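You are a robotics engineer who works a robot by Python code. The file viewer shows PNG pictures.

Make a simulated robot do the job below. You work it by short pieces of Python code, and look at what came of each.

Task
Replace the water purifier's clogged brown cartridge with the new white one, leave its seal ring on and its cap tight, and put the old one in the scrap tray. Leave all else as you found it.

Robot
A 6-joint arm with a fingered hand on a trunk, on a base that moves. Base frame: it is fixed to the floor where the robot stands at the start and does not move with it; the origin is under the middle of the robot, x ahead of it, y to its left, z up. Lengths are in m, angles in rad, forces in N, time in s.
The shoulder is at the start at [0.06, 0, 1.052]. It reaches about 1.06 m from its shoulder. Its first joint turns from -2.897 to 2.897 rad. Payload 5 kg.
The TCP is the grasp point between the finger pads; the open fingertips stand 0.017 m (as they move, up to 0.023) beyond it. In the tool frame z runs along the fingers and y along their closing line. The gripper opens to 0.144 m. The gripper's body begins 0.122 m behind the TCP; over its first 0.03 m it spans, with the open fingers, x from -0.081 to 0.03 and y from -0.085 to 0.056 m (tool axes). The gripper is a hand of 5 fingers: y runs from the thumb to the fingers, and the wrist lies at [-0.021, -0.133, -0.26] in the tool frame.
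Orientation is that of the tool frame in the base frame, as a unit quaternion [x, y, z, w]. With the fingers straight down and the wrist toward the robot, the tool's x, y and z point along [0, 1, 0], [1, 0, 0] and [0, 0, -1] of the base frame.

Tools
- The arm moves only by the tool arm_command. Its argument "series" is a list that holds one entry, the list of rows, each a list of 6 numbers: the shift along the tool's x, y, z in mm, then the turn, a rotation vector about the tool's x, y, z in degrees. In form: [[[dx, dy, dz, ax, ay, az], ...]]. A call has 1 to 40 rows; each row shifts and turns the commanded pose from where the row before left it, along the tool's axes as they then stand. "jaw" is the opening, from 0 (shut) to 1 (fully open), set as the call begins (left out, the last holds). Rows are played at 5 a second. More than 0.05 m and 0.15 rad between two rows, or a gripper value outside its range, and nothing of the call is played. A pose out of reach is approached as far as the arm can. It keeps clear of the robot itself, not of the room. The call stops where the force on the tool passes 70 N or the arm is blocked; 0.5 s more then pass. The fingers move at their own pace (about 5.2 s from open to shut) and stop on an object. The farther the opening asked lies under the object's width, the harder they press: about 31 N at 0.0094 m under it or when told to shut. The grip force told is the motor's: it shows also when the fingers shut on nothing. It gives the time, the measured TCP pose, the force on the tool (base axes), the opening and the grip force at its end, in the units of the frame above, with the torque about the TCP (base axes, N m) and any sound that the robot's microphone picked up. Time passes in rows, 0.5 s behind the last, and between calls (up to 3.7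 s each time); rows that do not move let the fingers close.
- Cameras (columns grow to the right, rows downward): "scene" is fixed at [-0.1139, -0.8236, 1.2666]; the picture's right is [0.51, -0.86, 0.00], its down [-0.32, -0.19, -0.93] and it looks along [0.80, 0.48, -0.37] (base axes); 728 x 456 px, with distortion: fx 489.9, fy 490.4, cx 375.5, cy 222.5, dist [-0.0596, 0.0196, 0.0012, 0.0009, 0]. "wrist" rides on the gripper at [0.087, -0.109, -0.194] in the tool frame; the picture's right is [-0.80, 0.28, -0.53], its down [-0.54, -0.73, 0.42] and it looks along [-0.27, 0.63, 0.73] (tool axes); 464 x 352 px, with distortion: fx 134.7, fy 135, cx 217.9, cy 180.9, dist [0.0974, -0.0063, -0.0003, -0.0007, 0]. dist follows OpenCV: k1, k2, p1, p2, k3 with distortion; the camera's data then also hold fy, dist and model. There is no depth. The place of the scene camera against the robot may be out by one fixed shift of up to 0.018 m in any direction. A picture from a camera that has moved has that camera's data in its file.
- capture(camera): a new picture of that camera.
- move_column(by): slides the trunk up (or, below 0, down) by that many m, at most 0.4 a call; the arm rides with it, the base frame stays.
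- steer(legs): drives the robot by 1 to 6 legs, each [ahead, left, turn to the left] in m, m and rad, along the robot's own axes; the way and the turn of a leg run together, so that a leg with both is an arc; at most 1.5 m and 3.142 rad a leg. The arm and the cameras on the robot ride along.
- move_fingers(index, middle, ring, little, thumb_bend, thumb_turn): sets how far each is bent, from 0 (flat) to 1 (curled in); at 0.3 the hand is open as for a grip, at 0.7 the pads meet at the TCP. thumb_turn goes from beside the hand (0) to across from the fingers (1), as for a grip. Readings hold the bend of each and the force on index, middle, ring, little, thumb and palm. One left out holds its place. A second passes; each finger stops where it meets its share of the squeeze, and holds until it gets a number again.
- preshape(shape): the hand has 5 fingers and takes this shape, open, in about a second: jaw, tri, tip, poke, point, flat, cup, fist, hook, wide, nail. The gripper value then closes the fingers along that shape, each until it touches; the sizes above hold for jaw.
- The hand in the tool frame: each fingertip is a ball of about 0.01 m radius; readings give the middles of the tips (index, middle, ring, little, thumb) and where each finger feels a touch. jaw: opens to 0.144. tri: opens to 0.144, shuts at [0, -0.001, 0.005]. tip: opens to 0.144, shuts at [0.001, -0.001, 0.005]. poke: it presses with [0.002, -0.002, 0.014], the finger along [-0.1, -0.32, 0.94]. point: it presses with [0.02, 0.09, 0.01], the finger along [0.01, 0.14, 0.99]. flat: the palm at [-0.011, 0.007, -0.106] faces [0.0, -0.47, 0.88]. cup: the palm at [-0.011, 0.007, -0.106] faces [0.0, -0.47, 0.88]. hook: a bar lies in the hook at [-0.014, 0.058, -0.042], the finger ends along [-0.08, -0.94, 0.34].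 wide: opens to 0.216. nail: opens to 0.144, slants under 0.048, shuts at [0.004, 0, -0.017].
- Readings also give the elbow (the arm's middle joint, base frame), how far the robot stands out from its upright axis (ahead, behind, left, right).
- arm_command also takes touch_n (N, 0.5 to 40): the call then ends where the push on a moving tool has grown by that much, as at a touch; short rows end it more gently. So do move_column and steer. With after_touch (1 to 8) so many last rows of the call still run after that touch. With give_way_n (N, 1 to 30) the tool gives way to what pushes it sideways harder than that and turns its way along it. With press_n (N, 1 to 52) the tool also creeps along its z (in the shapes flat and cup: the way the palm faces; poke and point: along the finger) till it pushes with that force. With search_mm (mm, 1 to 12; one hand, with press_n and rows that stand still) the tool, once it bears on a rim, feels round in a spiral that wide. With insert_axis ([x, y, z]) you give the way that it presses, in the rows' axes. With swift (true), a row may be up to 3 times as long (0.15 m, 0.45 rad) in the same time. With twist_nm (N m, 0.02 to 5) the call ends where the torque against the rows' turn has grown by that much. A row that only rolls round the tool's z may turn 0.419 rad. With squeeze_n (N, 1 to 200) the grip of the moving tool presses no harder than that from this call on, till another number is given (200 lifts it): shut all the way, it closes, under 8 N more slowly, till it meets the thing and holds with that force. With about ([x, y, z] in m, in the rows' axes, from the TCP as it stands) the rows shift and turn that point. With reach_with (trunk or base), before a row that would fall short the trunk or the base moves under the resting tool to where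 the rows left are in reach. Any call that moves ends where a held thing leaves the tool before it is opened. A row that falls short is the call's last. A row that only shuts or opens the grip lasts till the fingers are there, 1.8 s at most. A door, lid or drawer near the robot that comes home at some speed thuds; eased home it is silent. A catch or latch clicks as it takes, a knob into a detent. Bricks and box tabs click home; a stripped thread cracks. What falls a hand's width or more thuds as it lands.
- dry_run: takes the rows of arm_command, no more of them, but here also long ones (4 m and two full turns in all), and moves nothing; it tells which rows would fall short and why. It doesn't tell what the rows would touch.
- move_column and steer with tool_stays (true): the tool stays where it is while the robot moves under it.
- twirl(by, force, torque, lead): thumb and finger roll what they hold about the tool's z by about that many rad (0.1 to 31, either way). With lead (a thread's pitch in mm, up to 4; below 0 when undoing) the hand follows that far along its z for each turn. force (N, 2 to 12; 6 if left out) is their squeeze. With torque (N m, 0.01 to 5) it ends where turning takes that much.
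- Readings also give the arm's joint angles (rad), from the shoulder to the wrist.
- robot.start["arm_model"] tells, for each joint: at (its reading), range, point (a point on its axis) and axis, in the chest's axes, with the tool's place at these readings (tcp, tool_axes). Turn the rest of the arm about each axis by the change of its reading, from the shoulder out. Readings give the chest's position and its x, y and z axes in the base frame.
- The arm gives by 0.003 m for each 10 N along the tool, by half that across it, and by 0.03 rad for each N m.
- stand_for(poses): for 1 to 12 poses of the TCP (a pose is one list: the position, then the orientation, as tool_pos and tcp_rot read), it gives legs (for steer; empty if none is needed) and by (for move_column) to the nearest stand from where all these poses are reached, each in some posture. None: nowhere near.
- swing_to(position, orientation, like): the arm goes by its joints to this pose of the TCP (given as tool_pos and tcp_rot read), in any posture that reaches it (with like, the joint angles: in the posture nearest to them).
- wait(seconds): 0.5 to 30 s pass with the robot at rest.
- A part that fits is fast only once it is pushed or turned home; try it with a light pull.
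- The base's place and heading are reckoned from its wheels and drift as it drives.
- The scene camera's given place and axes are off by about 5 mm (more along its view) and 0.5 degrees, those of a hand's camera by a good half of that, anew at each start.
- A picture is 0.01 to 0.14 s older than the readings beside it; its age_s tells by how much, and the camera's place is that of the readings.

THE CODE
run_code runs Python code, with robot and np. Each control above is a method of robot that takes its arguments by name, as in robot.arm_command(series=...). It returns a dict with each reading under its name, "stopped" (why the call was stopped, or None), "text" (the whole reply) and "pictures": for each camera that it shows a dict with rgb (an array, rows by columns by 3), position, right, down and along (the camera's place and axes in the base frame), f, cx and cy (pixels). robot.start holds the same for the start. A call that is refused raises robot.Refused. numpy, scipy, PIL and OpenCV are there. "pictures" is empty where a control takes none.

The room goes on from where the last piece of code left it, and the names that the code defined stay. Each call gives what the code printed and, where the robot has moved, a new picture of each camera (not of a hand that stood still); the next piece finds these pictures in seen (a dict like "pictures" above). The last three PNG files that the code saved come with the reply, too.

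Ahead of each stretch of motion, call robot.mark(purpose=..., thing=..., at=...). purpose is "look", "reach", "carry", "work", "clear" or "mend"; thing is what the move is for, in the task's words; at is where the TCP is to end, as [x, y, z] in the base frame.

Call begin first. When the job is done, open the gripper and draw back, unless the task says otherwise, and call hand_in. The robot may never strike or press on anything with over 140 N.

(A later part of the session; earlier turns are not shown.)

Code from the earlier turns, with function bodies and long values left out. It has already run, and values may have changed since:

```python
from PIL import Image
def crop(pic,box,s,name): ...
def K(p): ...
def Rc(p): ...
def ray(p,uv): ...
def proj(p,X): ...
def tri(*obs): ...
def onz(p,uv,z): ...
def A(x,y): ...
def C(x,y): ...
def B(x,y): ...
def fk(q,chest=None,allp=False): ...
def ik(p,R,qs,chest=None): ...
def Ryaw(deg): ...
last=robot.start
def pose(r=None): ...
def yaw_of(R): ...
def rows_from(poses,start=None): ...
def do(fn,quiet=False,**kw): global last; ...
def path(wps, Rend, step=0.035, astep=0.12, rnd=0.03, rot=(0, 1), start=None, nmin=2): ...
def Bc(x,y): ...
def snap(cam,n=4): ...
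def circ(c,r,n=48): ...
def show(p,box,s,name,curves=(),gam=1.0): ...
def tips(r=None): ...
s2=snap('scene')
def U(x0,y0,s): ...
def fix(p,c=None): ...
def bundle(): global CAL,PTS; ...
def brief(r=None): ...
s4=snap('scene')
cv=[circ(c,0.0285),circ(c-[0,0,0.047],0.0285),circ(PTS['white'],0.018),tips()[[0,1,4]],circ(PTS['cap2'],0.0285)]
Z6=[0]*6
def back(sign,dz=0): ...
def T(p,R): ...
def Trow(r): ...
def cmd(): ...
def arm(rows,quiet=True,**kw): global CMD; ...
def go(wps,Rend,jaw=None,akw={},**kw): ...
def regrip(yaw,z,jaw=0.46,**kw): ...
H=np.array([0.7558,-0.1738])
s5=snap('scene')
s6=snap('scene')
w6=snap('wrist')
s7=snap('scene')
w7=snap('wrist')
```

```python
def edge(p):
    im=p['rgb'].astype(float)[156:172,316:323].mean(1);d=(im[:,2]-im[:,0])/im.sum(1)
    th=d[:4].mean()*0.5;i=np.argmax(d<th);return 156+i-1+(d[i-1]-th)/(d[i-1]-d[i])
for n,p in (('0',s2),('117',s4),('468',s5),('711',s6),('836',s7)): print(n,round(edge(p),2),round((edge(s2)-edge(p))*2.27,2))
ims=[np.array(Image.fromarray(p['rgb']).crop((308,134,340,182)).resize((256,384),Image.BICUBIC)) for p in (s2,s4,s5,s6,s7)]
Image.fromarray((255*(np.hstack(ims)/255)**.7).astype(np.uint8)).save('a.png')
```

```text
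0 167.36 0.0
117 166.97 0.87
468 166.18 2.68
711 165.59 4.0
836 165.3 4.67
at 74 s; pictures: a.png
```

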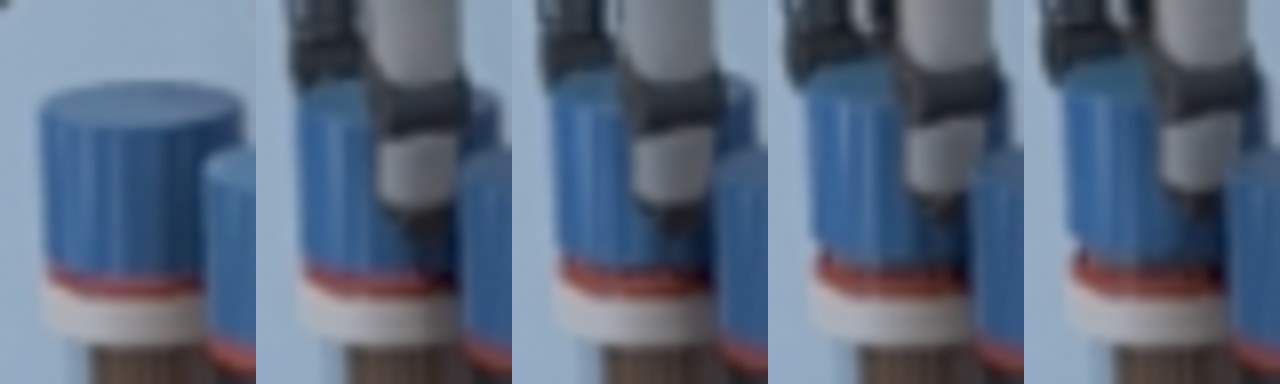

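```python
regrip(-74,1.0165)
r=arm([[0,0,-0.05,0,0,-4]]+[[0,0,-0.1,0,0,-8.4]]*9+[[0,0,-0.6,0,0,-8.4]]*5+[[0,0,-0.6,0,0,-3]],twist_nm=2.5);print(cmd()[0])
s8=snap('scene');w8=snap('wrist');r8=last;print((edge(s2)-edge(s8))*2.27)
show(fix(s8),(280,100,400,240),8,'a.png',cv[:3],0.7)
```

```text
t 76.1 stop None p [ 0.7561 -0.1754  1.0169] yaw 50.7 z [ 0.0038 -0.0013 -1.    ] F [0.01, -0.28, -0.31] M [-0.02, 0.0, 0.0] w 0.0665 [0.1, 0.0, 0.0, 0.0, 0.1, 0.1] None []
t 79.4 stop None p [ 0.7563 -0.173   1.0154] yaw -73.8 z [ 0.  0. -1.] F [-0.3, -0.1, -0.3] M [-0.02, 0.02, 0.02] w 0.0665 [0.0, 0.0, 0.0, 0.0, 0.1, 0.1] None []
t 80.9 stop None p [ 0.7566 -0.1734  1.015 ] yaw -73.8 z [ 0.  0. -1.] F [0.0, -0.27, -0.29] M [0.02, 0.02, -0.01] w 0.0471 [14.7, 14.6, 0.1, 0.0, 29.4, 0.0] [[0.0114, 0.0282, 0.0067], [-0.0113, 0.0273, 0.005], None, None, [-0.0009, -0.0282, 0.0043]] []
t 84.4 stop None p [ 0.7568 -0.1759  1.018 ] yaw 50.5 z [ 0.0007  0.0019 -1.    ] F [3.4, -3.3, -8.0] M [-0.08, -0.01, -0.06] w 0.0457 [14.3, 14.6, 0.0, 0.0, 29.8, 0.1] [[0.0114, 0.0276, 0.0063], [-0.011, 0.0268, 0.0061], None, None, [-0.0008, -0.0279, 0.0045]] []
[ 0.7558 -0.1738  1.021 ]
5.856176286831866
at 84 s; pictures: scene, wrist, a.png
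```

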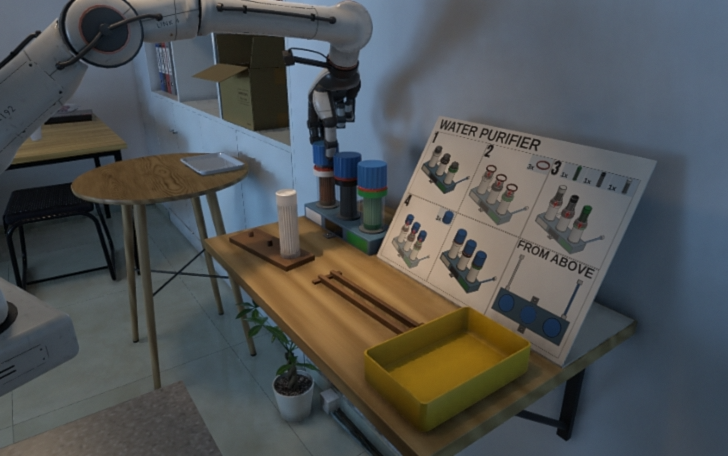

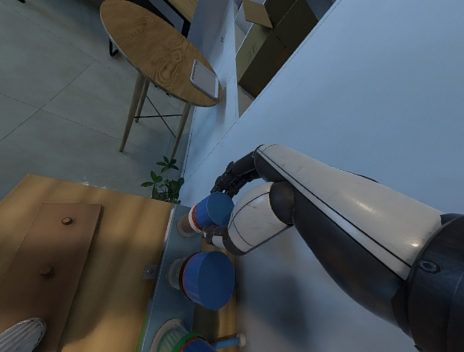

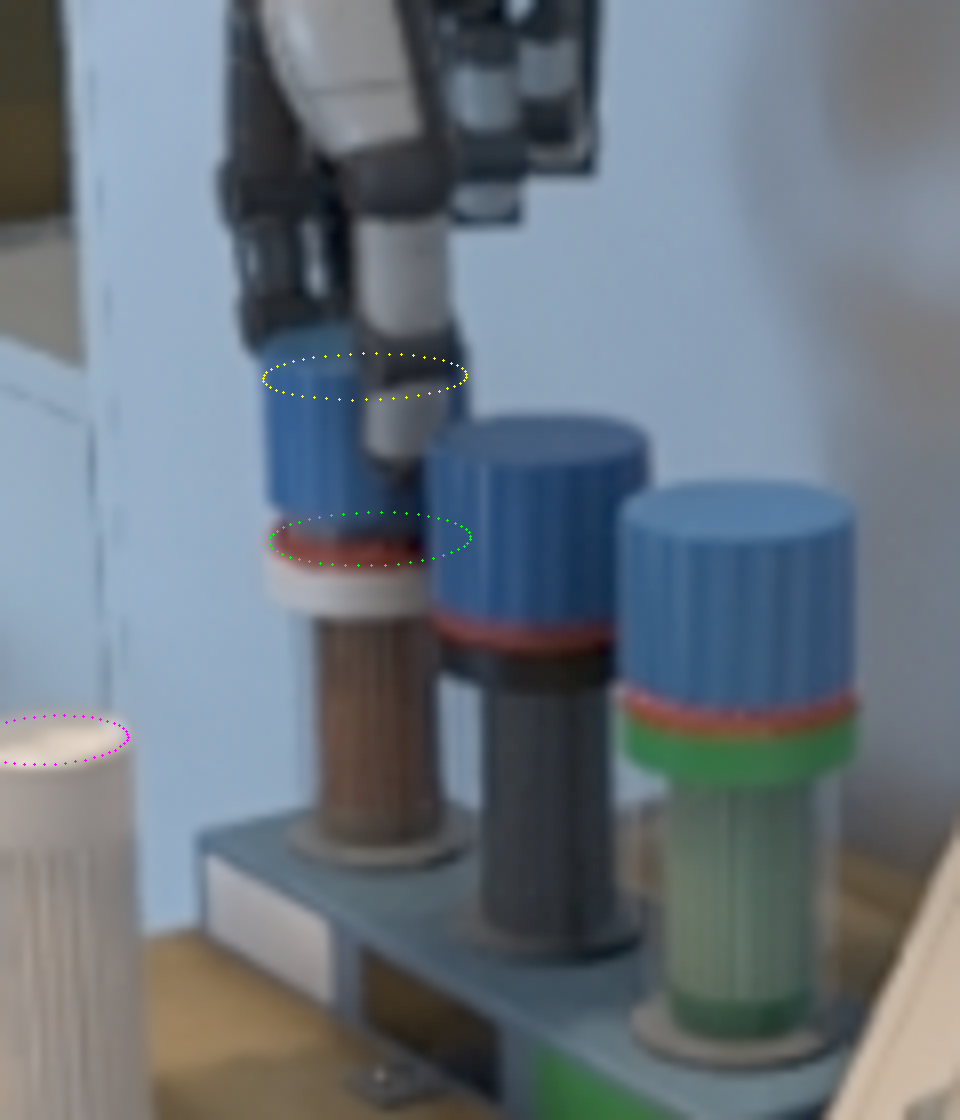

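```python
regrip(-78,1.0185)
r=arm([[0,0,-0.05,0,0,-4]]+[[0,0,-0.1,0,0,-8.4]]*10+[[0,0,-0.55,0,0,-8.4]]*5+[[0,0,-0.55,0,0,-3]],twist_nm=2.5);print(cmd()[0])
s9=snap('scene');w9=snap('wrist');r9=last;print((edge(s2)-edge(s9))*2.27)
show(fix(s9),(280,100,400,240),8,'a.png',cv[:3],0.7)
```

```text
t 87.8 stop None p [ 0.7561 -0.1737  1.0169] yaw 50.8 z [ 0.0007  0.0019 -1.    ] F [0.55, -0.35, -0.31] M [-0.03, -0.03, -0.01] w 0.0659 [0.1, 0.0, 0.0, 0.0, 0.0, 0.0] None []
t 91.1 stop None p [ 0.7559 -0.1747  1.017 ] yaw -77.8 z [ 0.  0. -1.] F [0.6, -0.7, -0.4] M [-0.03, -0.02, 0.0] w 0.0659 [0.0, 0.1, 0.0, 0.1, 0.0, 0.0] None []
t 93.1 stop None p [ 0.7558 -0.1746  1.0168] yaw -78.1 z [-0.0022  0.0018 -1.    ] F [-0.19, -0.51, -0.23] M [-0.02, 0.07, -0.05] w 0.0473 [14.5, 14.8, 0.0, 0.0, 28.1, 0.1] [[0.0098, 0.0274, 0.0046], [-0.011, 0.0267, 0.0049], None, None, [0.0001, -0.0277, 0.0042]] []
t 97.0 stop None p [ 0.7579 -0.1741  1.0246] yaw 55.4 z [ 0.0057 -0.0018 -1.    ] F [1.0, 0.6, 2.3] M [-0.07, -0.01, 0.02] w 0.0458 [15.9, 14.7, 0.0, 0.1, 29.7, 0.0] [[0.0111, 0.0264, 0.0045], [-0.0113, 0.0258, 0.0047], None, None, [0.0002, -0.0295, 0.0039]] []
[ 0.7558 -0.1738  1.0229]
12.247699877586967
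at 97 s; pictures: scene, wrist, a.png
```

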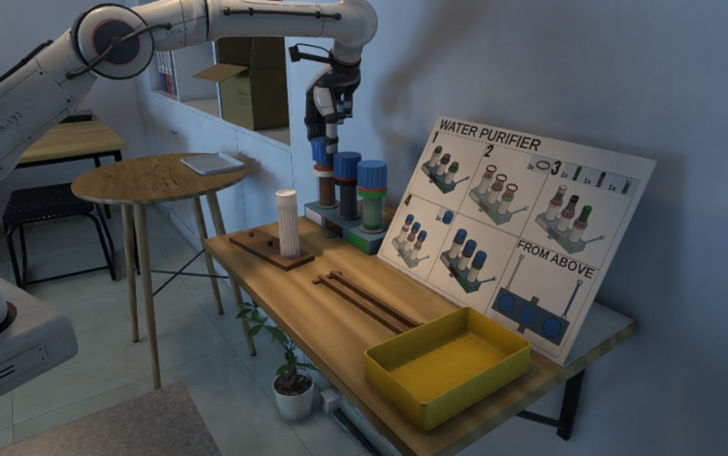

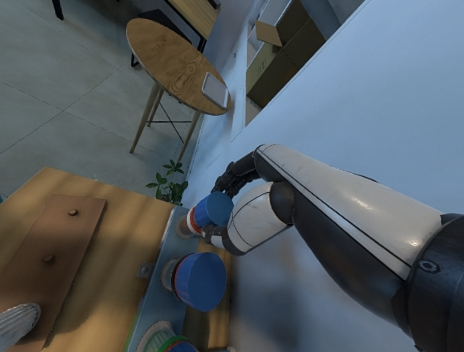

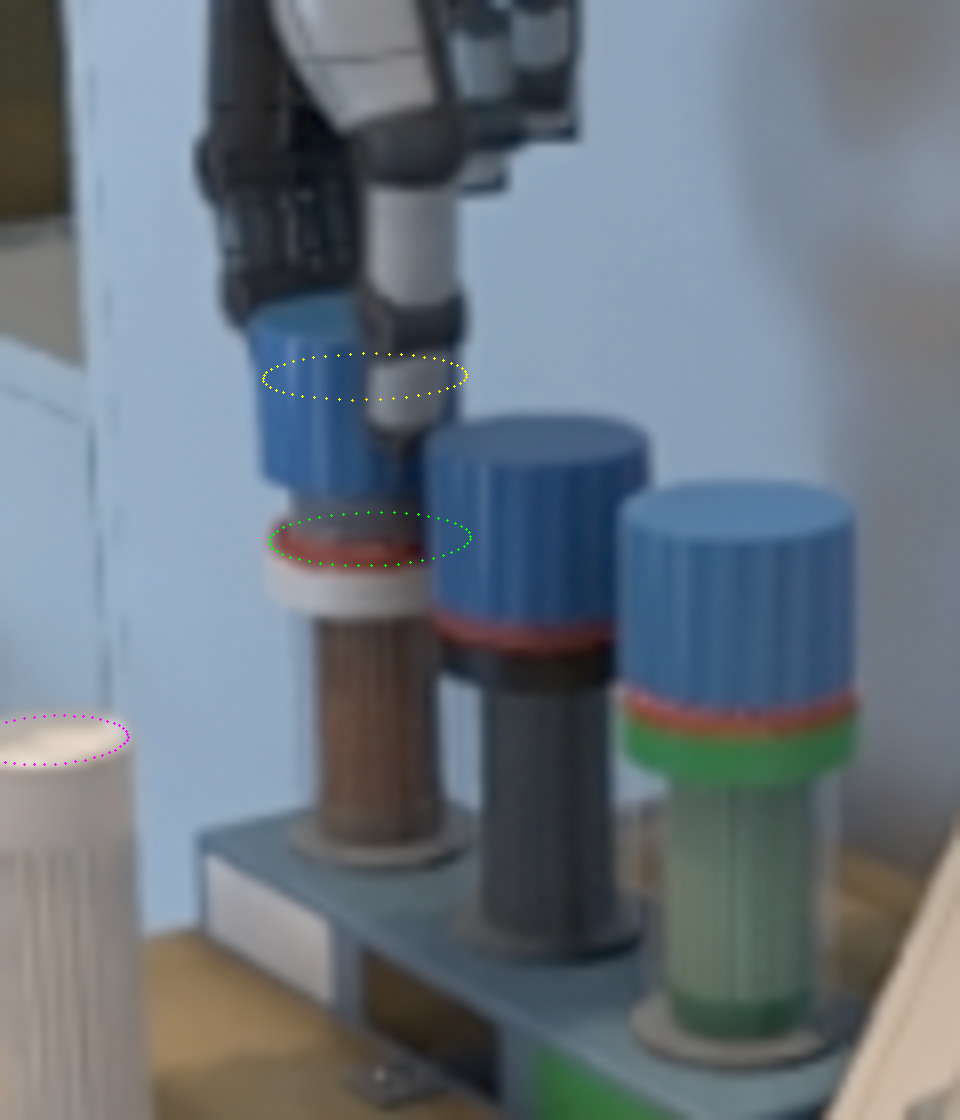

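```python
SP=np.array([0.430,-0.358])
show(fix(s2),(200,180,480,400),4,'c.png',[circ([*SP,0.849],0.0285)],0.7)
robot.mark(purpose='carry',thing="the cap, to set it aside on the table",at=[*SP,0.88])
p,R=cmd()
ps=[(p+[0,0,dz],R) for dz in (0.004,0.011,0.020,0.031,0.044)]
ps+=path([[*H,1.095],[*SP,1.06],[*SP,0.895]],Ryaw(0),start=ps[-1],step=0.04,rnd=0.05)
rows=rows_from(ps,cmd());print(len(rows),robot.dry_run(series=[rows])['text'])
print(np.array([q for q,_ in ps]))
r=arm(rows)
s10=snap('scene');w10=snap('wrist');r10=last
show(fix(s10),(280,120,400,260),8,'a.png',[],0.7);show(fix(w10),(145,150,285,280),8,'b.png',[],0.7)
```

```text
22 every row is in reach
fingertips at the last pose, as now bent (base frame): [[0.464, -0.345, 0.891], [0.464, -0.369, 0.891], [0.425, -0.392, 0.989], [0.423, -0.409, 0.996], [0.394, -0.355, 0.892]]
[[ 0.7558 -0.1738  1.0269]
 [ 0.7558 -0.1738  1.0339]
 [ 0.7558 -0.1738  1.0429]
 [ 0.7558 -0.1738  1.0539]
 [ 0.7558 -0.1738  1.0669]
 [ 0.7558 -0.1738  1.0727]
 [ 0.7513 -0.1764  1.088 ]
 [ 0.7262 -0.1905  1.0914]
 [ 0.6917 -0.21    1.0881]
 [ 0.6573 -0.2295  1.0844]
 [ 0.6228 -0.249   1.0807]
 [ 0.5884 -0.2685  1.077 ]
 [ 0.5539 -0.2879  1.0733]
 [ 0.5195 -0.3074  1.0696]
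 [ 0.485  -0.3269  1.0659]
 [ 0.4514 -0.3459  1.0578]
 [ 0.4315 -0.3571  1.027 ]
 [ 0.43   -0.358   0.9874]
 [ 0.43   -0.358   0.9476]
 [ 0.43   -0.358   0.9184]
 [ 0.43   -0.358   0.9008]
 [ 0.43   -0.358   0.895 ]]
t 102.5 stop None p [ 0.4295 -0.3558  0.8965] yaw -0.0 z [ 0.0014  0.0042 -1.    ] F [1.0, 0.1, -1.0] M [0.0, 0.01, 0.01] w 0.0448 [14.0, 16.0, 0.0, 0.0, 30.1, 0.0] [[0.0111, 0.0258, 0.0066], [-0.0109, 0.0274, 0.0065], None, None, [-0.0018, -0.0294, 0.0044]] []
at 103 s; pictures: scene, wrist, c.png, a.png, b.png
```

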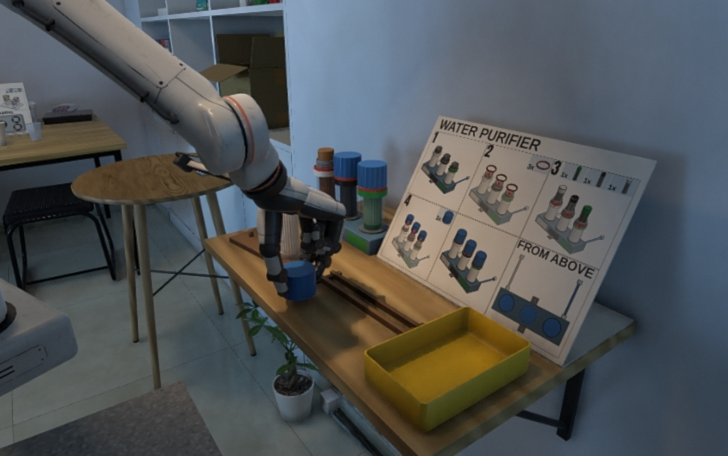

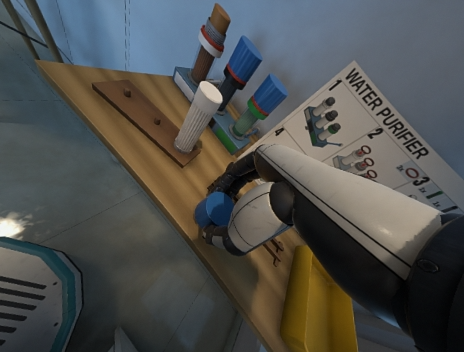

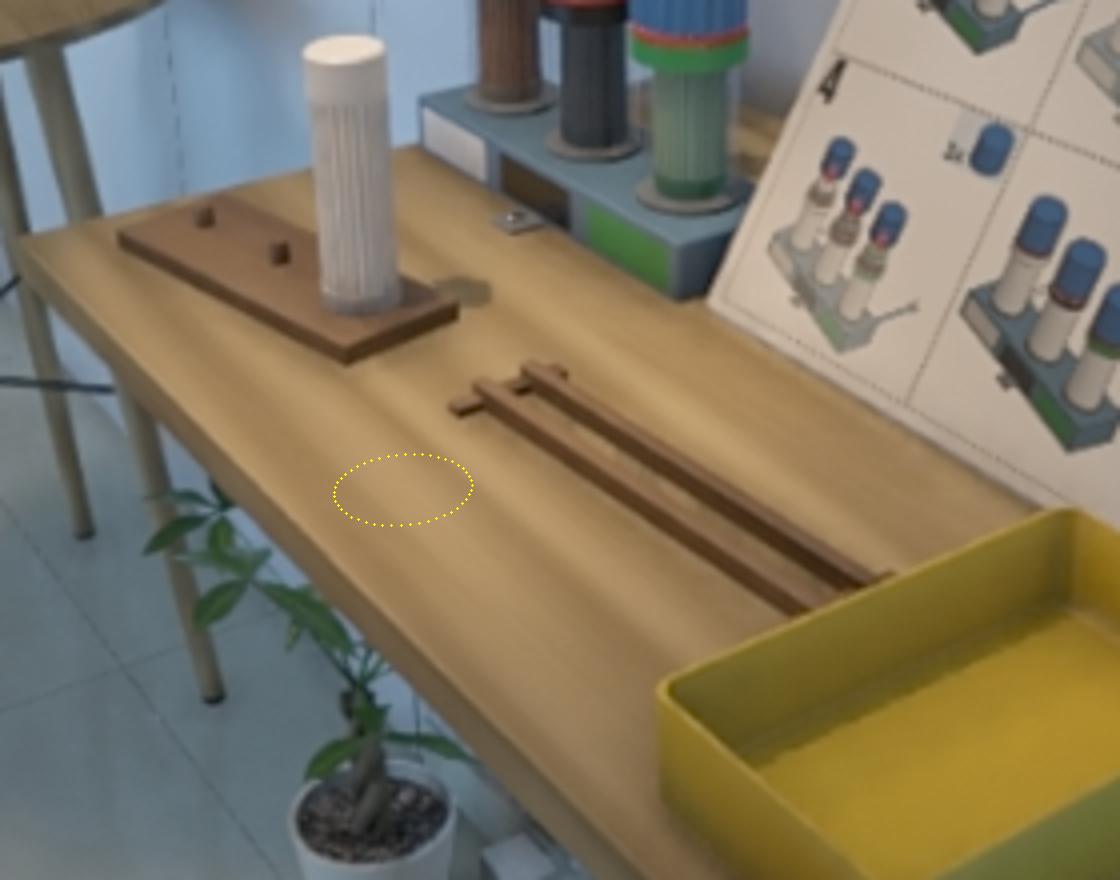

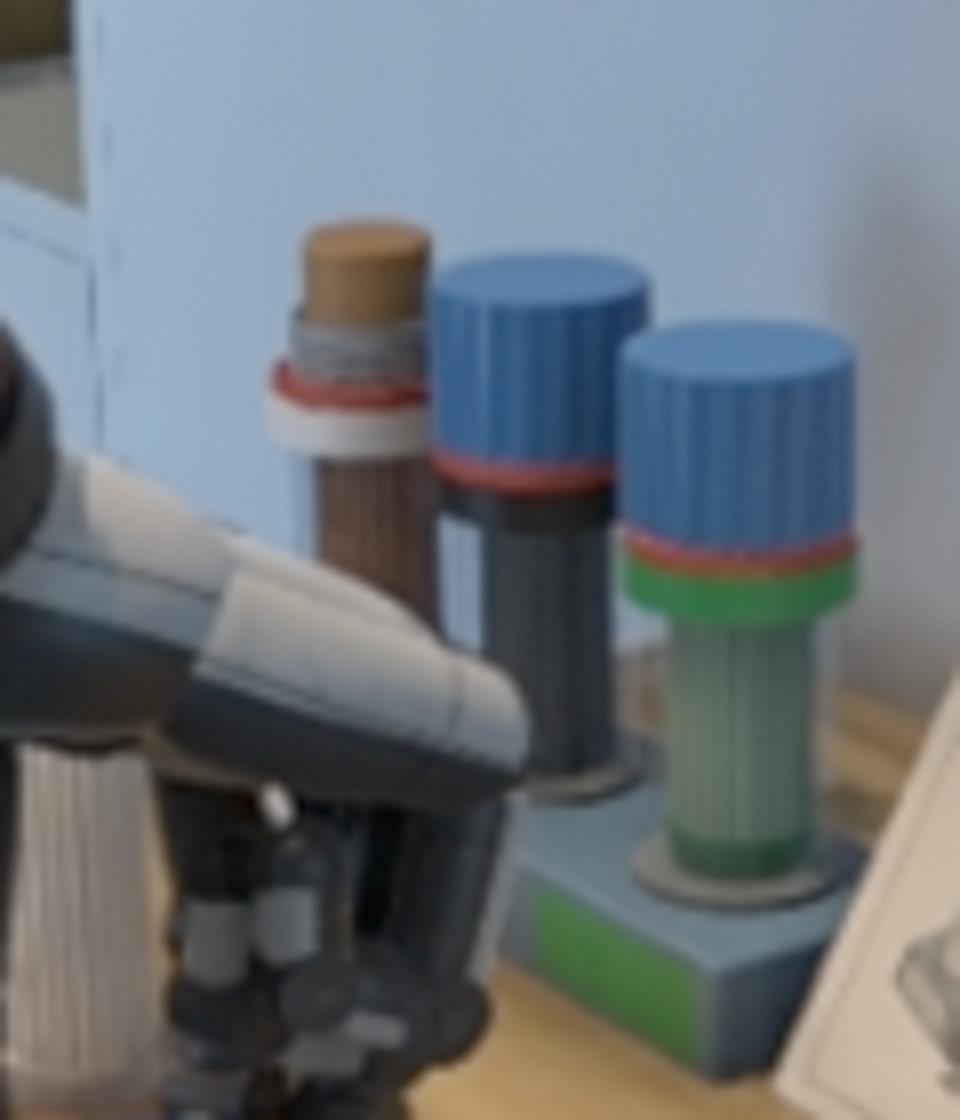

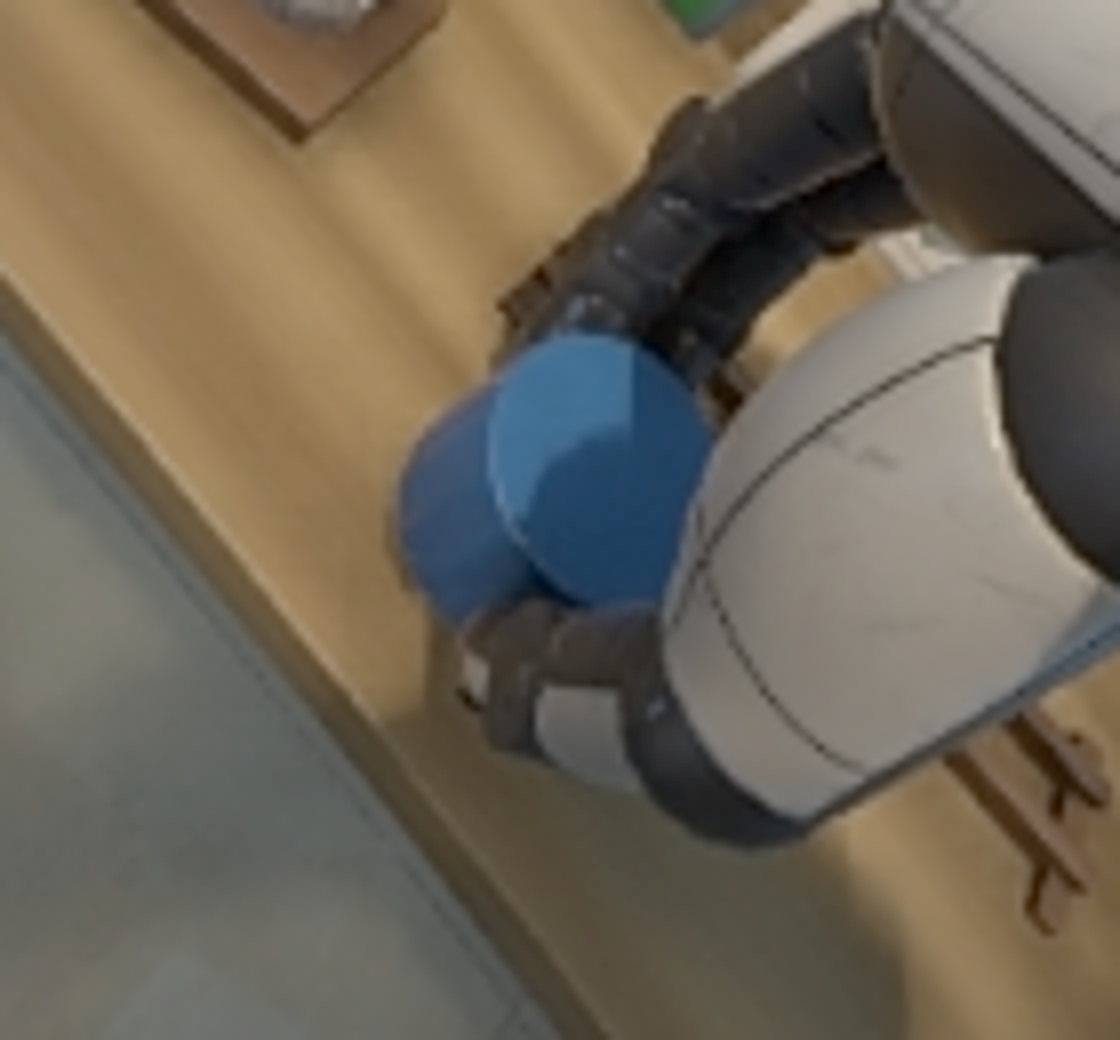

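```python
r=arm([[0,0,4,0,0,0]]*3+[[0,0,2.5,0,0,0]]*6,touch_n=4)
assert r['stopped']
rcap=r
robot.mark(purpose='clear',thing="the cap, set aside",at=[*SP,0.93])
r=arm([Z6],jaw=0.5)
s11=snap('scene');w11=snap('wrist');r11=last
cv=[circ([0.7562,-0.1738,1.0175],0.018),circ([0.7562,-0.1738,0.9955],0.0215),circ(PTS['white'],0.018),circ(PTS['white']-[0,0,.131],0.018),circ([*SP,0.896],0.0285)]
show(fix(s11),(300,135,360,195),16,'a.png',cv,0.7);show(fix(w11),(150,0,290,175),7,'b.png',cv,0.7);print(cmd())
```

```text
t 104.5 stop stopped in row 7: the force on the tool changed by as much as was asked; the commanded pose now lies on the row's line, as far along as the tool got p [ 0.4289 -0.3564  0.8798] yaw 0.0 z [-0.0014  0.0042 -1.    ] F [0.8, 0.0, 0.2] M [0.01, -0.01, 0.03] w 0.0448 [15.6, 14.7, 0.0, 0.0, 29.6, 0.0] [[0.0108, 0.0272, 0.0057], [-0.011, 0.025, 0.0045], None, None, [0.0004, -0.0288, 0.0045]] []
t 106.2 stop None p [ 0.429  -0.3565  0.8798] yaw -0.0 z [ 0.0014  0.0042 -1.    ] F [0.03, -0.04, -0.08] M [-0.02, 0.01, 0.02] w 0.0716 [0.0, 0.0, 0.0, 0.1, 0.0, 0.0] None []
(array([ 0.43  , -0.358 ,  0.8798]), array([[-0.,  1., -0.],
       [ 1.,  0.,  0.],
       [ 0.,  0., -1.]]))
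at 106 s; pictures: scene, wrist, a.png, b.png
```

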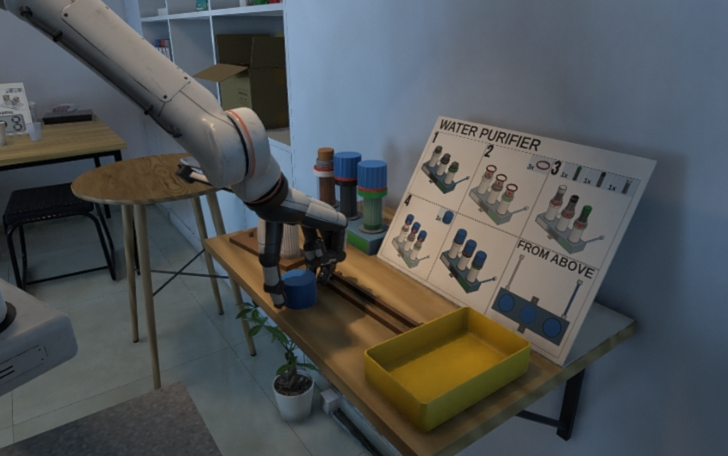

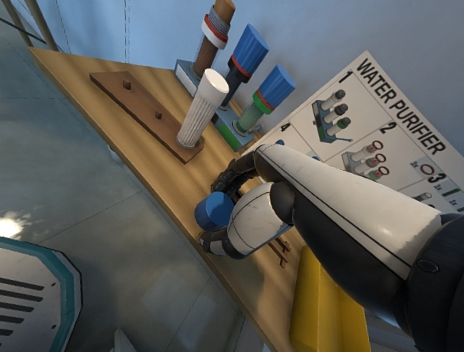

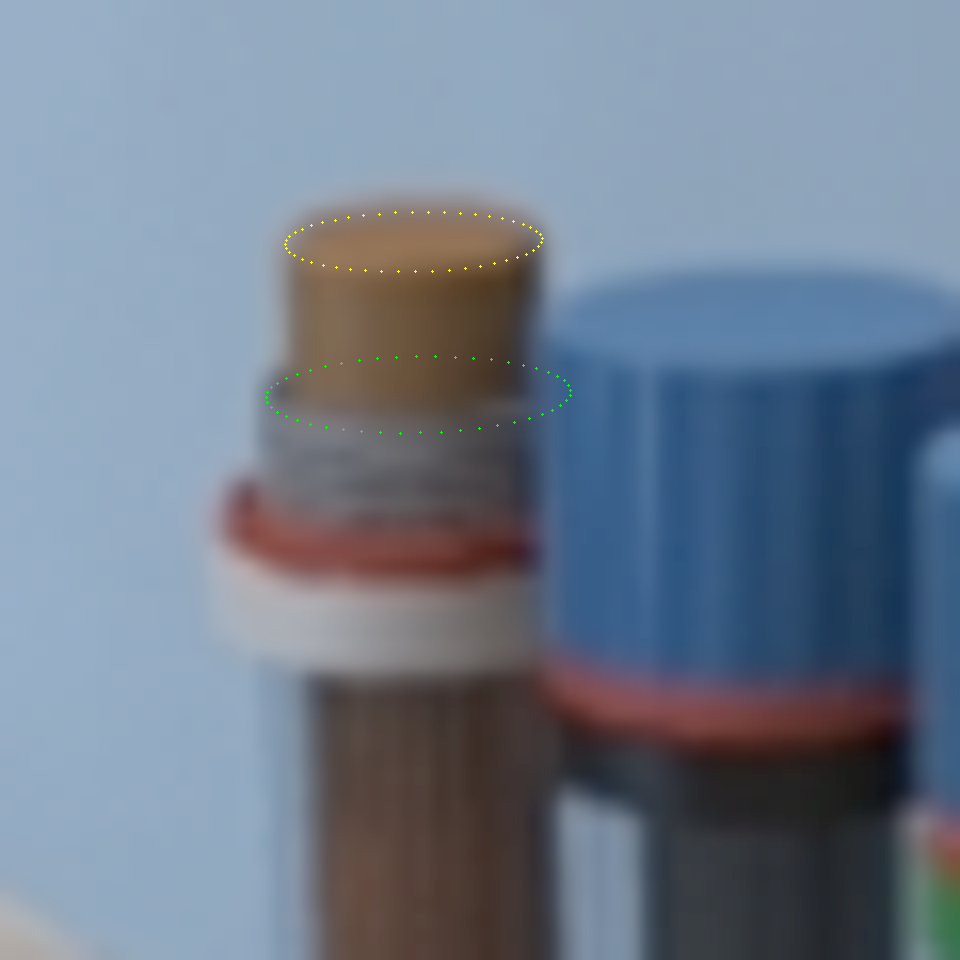

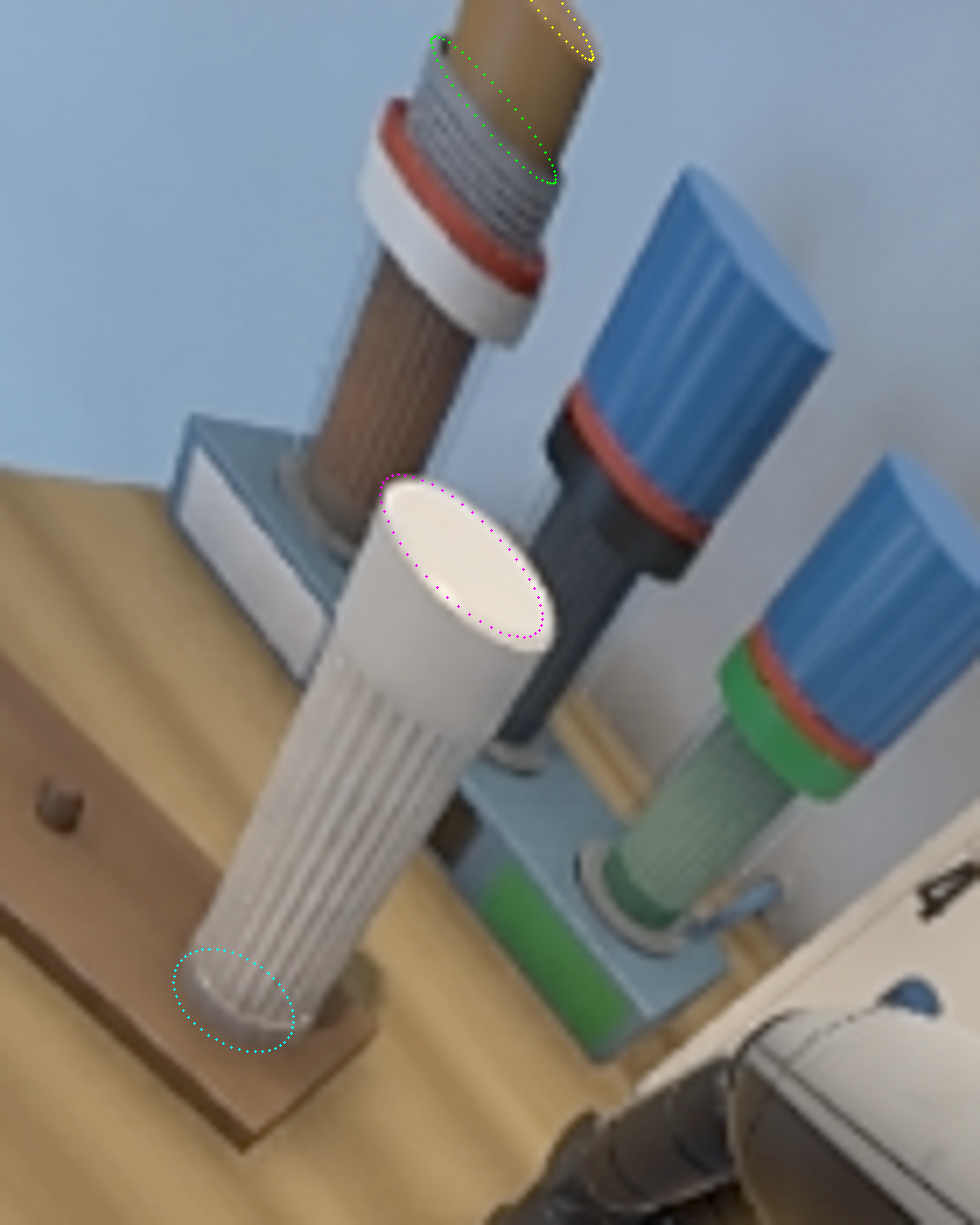

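```python
H=np.array([0.7560,-0.1740]);YB=-30
robot.mark(purpose='reach',thing="clogged brown cartridge",at=[*H,1.0145])
G=H-0.001*Ryaw(YB)[:2,1]
r=go([[*SP,0.96],[0.47,-0.335,1.06],[*G,1.08],[*G,1.0145]],Ryaw(YB),jaw=0.39,step=0.04,rnd=0.04)
s12=snap('scene');w12=snap('wrist');r12=last
cv=[circ([*H,1.019],0.018),circ([*H,0.997],0.0225),tips()[[0,1,4]]]
show(fix(s12),(295,125,365,195),14,'a.png',cv,0.7);show(fix(w12),(165,165,265,265),10,'b.png',cv,0.7)
```

```text
t 110.8 stop None p [ 0.7552 -0.1732  1.0121] yaw -29.7 z [-0.0017 -0.001  -1.    ] F [-0.1, -1.0, 0.3] M [0.01, -0.03, 0.02] w 0.0559 [0.0, 0.0, 0.0, 0.1, 0.0, 0.0] None []
at 111 s; pictures: scene, wrist, a.png, b.png
```

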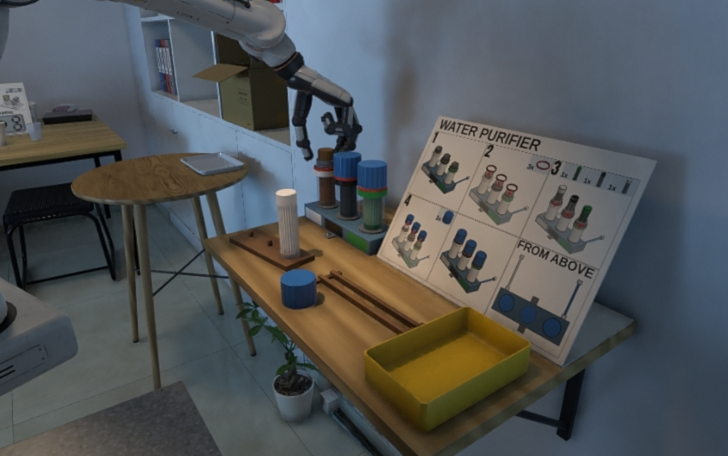

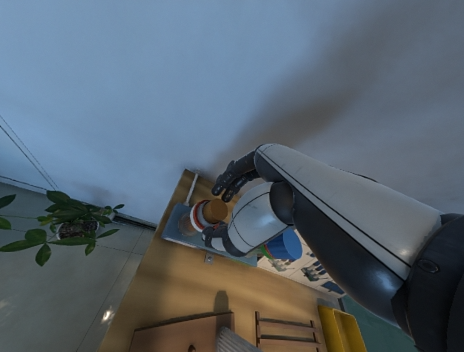

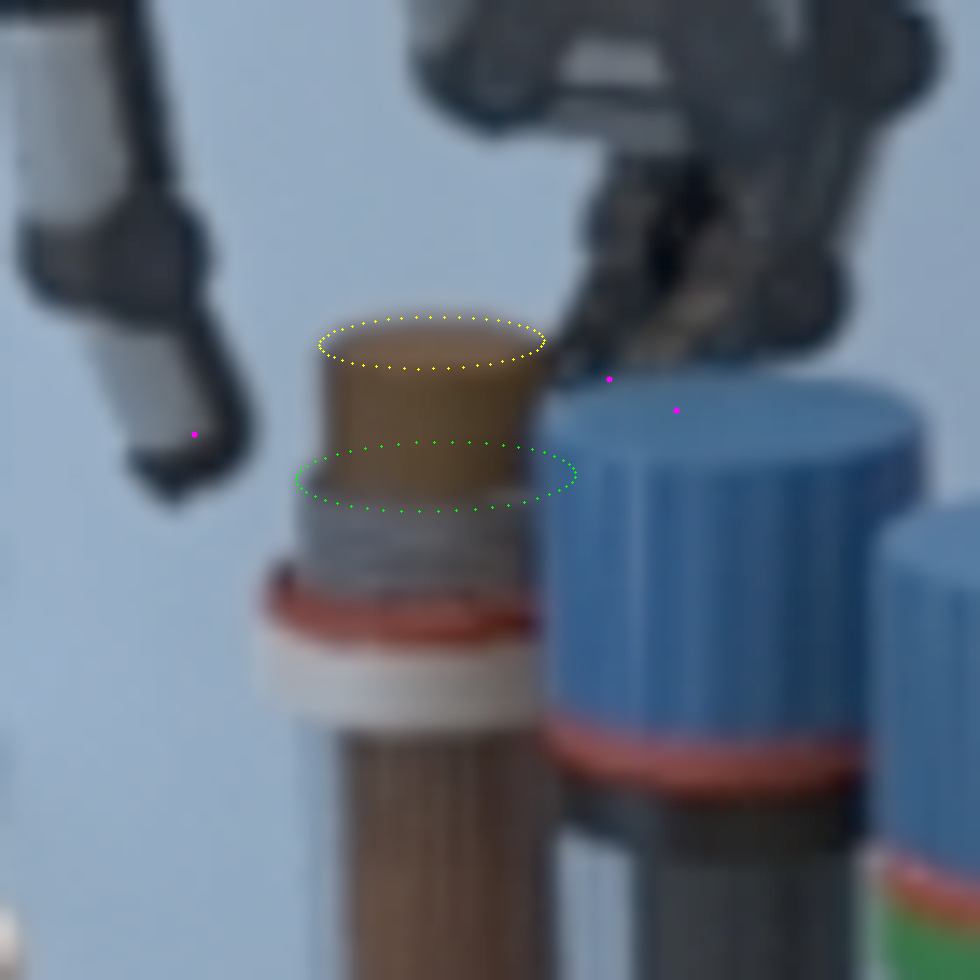

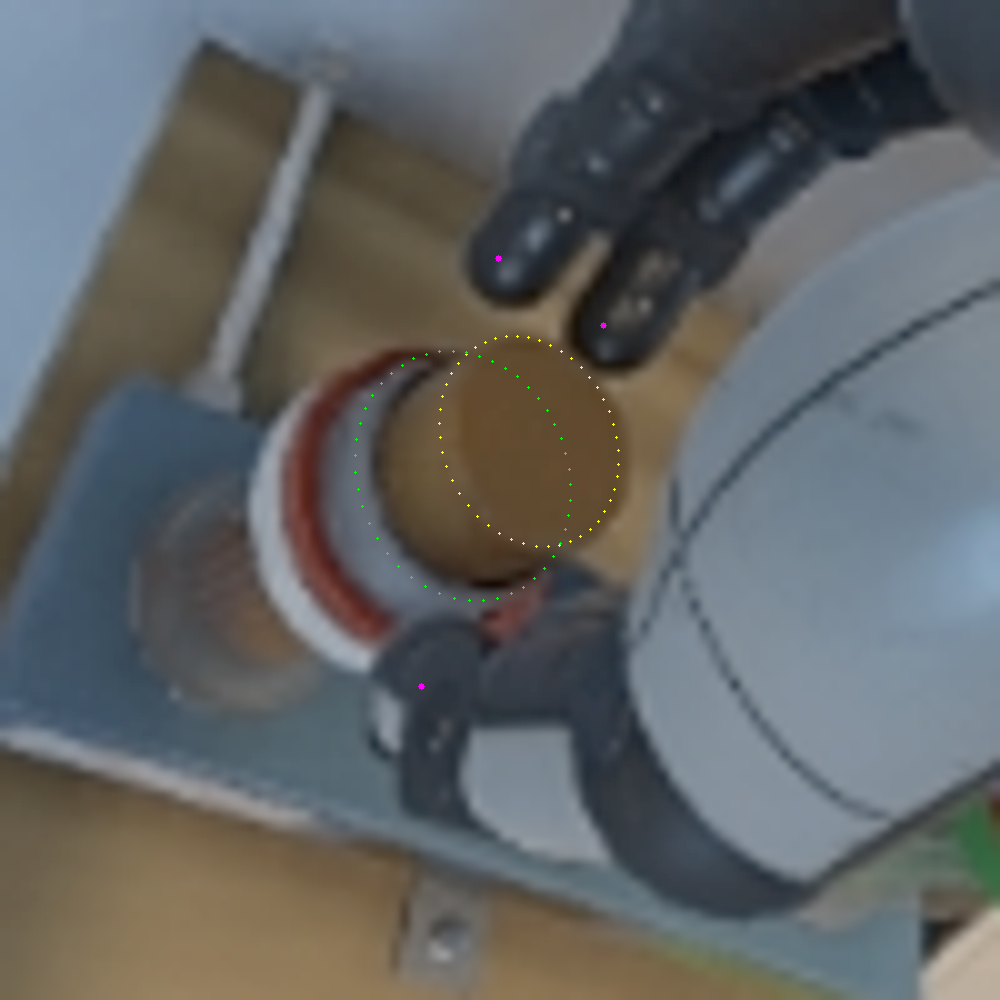

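```python
r=arm([[-0.5,0,-2,0,0,0]]+[Z6]*5,jaw=0.0,squeeze_n=22);print(r['fingertips'])
rb=r;wb=snap('wrist');sb=snap('scene')
assert r['finger_force']>12 and r['gripper_width']>0.015
robot.mark(purpose='work',thing="pull the brown cartridge out of its housing",at=[*H,1.16])
r=arm([[0,0,-4,0,0,0]]*5,touch_n=18);print(r['text'])
s13=snap('scene');w13=snap('wrist');r13=last
show(fix(s13),(290,115,370,225),10,'a.png',cv[:2],0.7);show(fix(w13),(165,165,265,265),10,'b.png',cv[:2],0.7);show(fix(wb),(165,165,265,265),10,'c.png',cv[:2],0.7)
```

```text
t 112.5 stop None p [ 0.7565 -0.1738  1.016 ] yaw -29.8 z [ 0.001  -0.0017 -1.    ] F [1.49, -0.68, 0.04] M [-0.01, -0.04, -0.04] w 0.0279 [10.5, 9.0, 0.1, 0.0, 18.8, 0.0] [[0.0086, 0.0167, 0.0057], [-0.0104, 0.0164, 0.0067], None, None, [-0.0008, -0.0186, 0.0037]] []
[[0.0119, 0.0236, 0.0055], [-0.0127, 0.0231, 0.0063], [-0.0349, -0.0094, -0.0839], [-0.0506, -0.0117, -0.0922], [-0.0001, -0.0265, 0.0045]]
t 113.9 stop None p [ 0.7559 -0.1744  1.0356] yaw -29.8 z [ 0.  0. -1.] F [2.2, -1.1, -1.5] M [-0.04, -0.07, -0.05] w 0.0274 [10.3, 9.1, 0.1, 0.0, 19.8, 0.0] [[0.0089, 0.0155, 0.0055], [-0.0097, 0.0156, 0.0058], None, None, [-0.0006, -0.0194, 0.0042]] []
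t: 113.9
tool_pos: [0.7559, -0.1744, 1.0356]
tcp_rot: [0.865, 0.501, 0.0, 0.0]
wrist_force: [2.2, -1.1, -1.5]
moment: [-0.04, -0.07, -0.05]
gripper_width: 0.0274
finger_force: 21.5
shape: tri
bend: [0.63, 0.63, 1.0, 1.0, 0.61, 1.0]
finger forces: [10.3, 9.1, 0.1, 0.0, 19.8, 0.0]
fingertips: [[0.0132, 0.0216, 0.0061], [-0.0127, 0.0231, 0.0063], [-0.0354, -0.0062, -0.0933], [-0.0527, -0.0076, -0.1001], [-0.0001, -0.0265, 0.0045]]
touch: [[0.0089, 0.0155, 0.0055], [-0.0097, 0.0156, 0.0058], -, -, [-0.0006, -0.0194, 0.0042]]
joint angles: [0.218, 0.401, 0.0, 1.424, -0.494, 0.827, 0.239]
elbow: [0.2301, -0.0359, 1.3625]
joints allow a turn about the tool's z of: [1.396, -1.571]
trunk travel left (down, up): [-0.461, 0.129]
robot x, y, heading: [-0.0047, -0.0023, 0.002]
stands out: [0.823, 0.319, 0.319, 0.319]
chest position: [0.0017, -0.0004, 1.0515]
chest axes: [[1.0, 0.0, -0.0015], [0.0, 1.0, 0.0001], [0.0015, -0.0001, 1.0]]
at 114 s; pictures: scene, wrist, a.png, b.png, c.png
```

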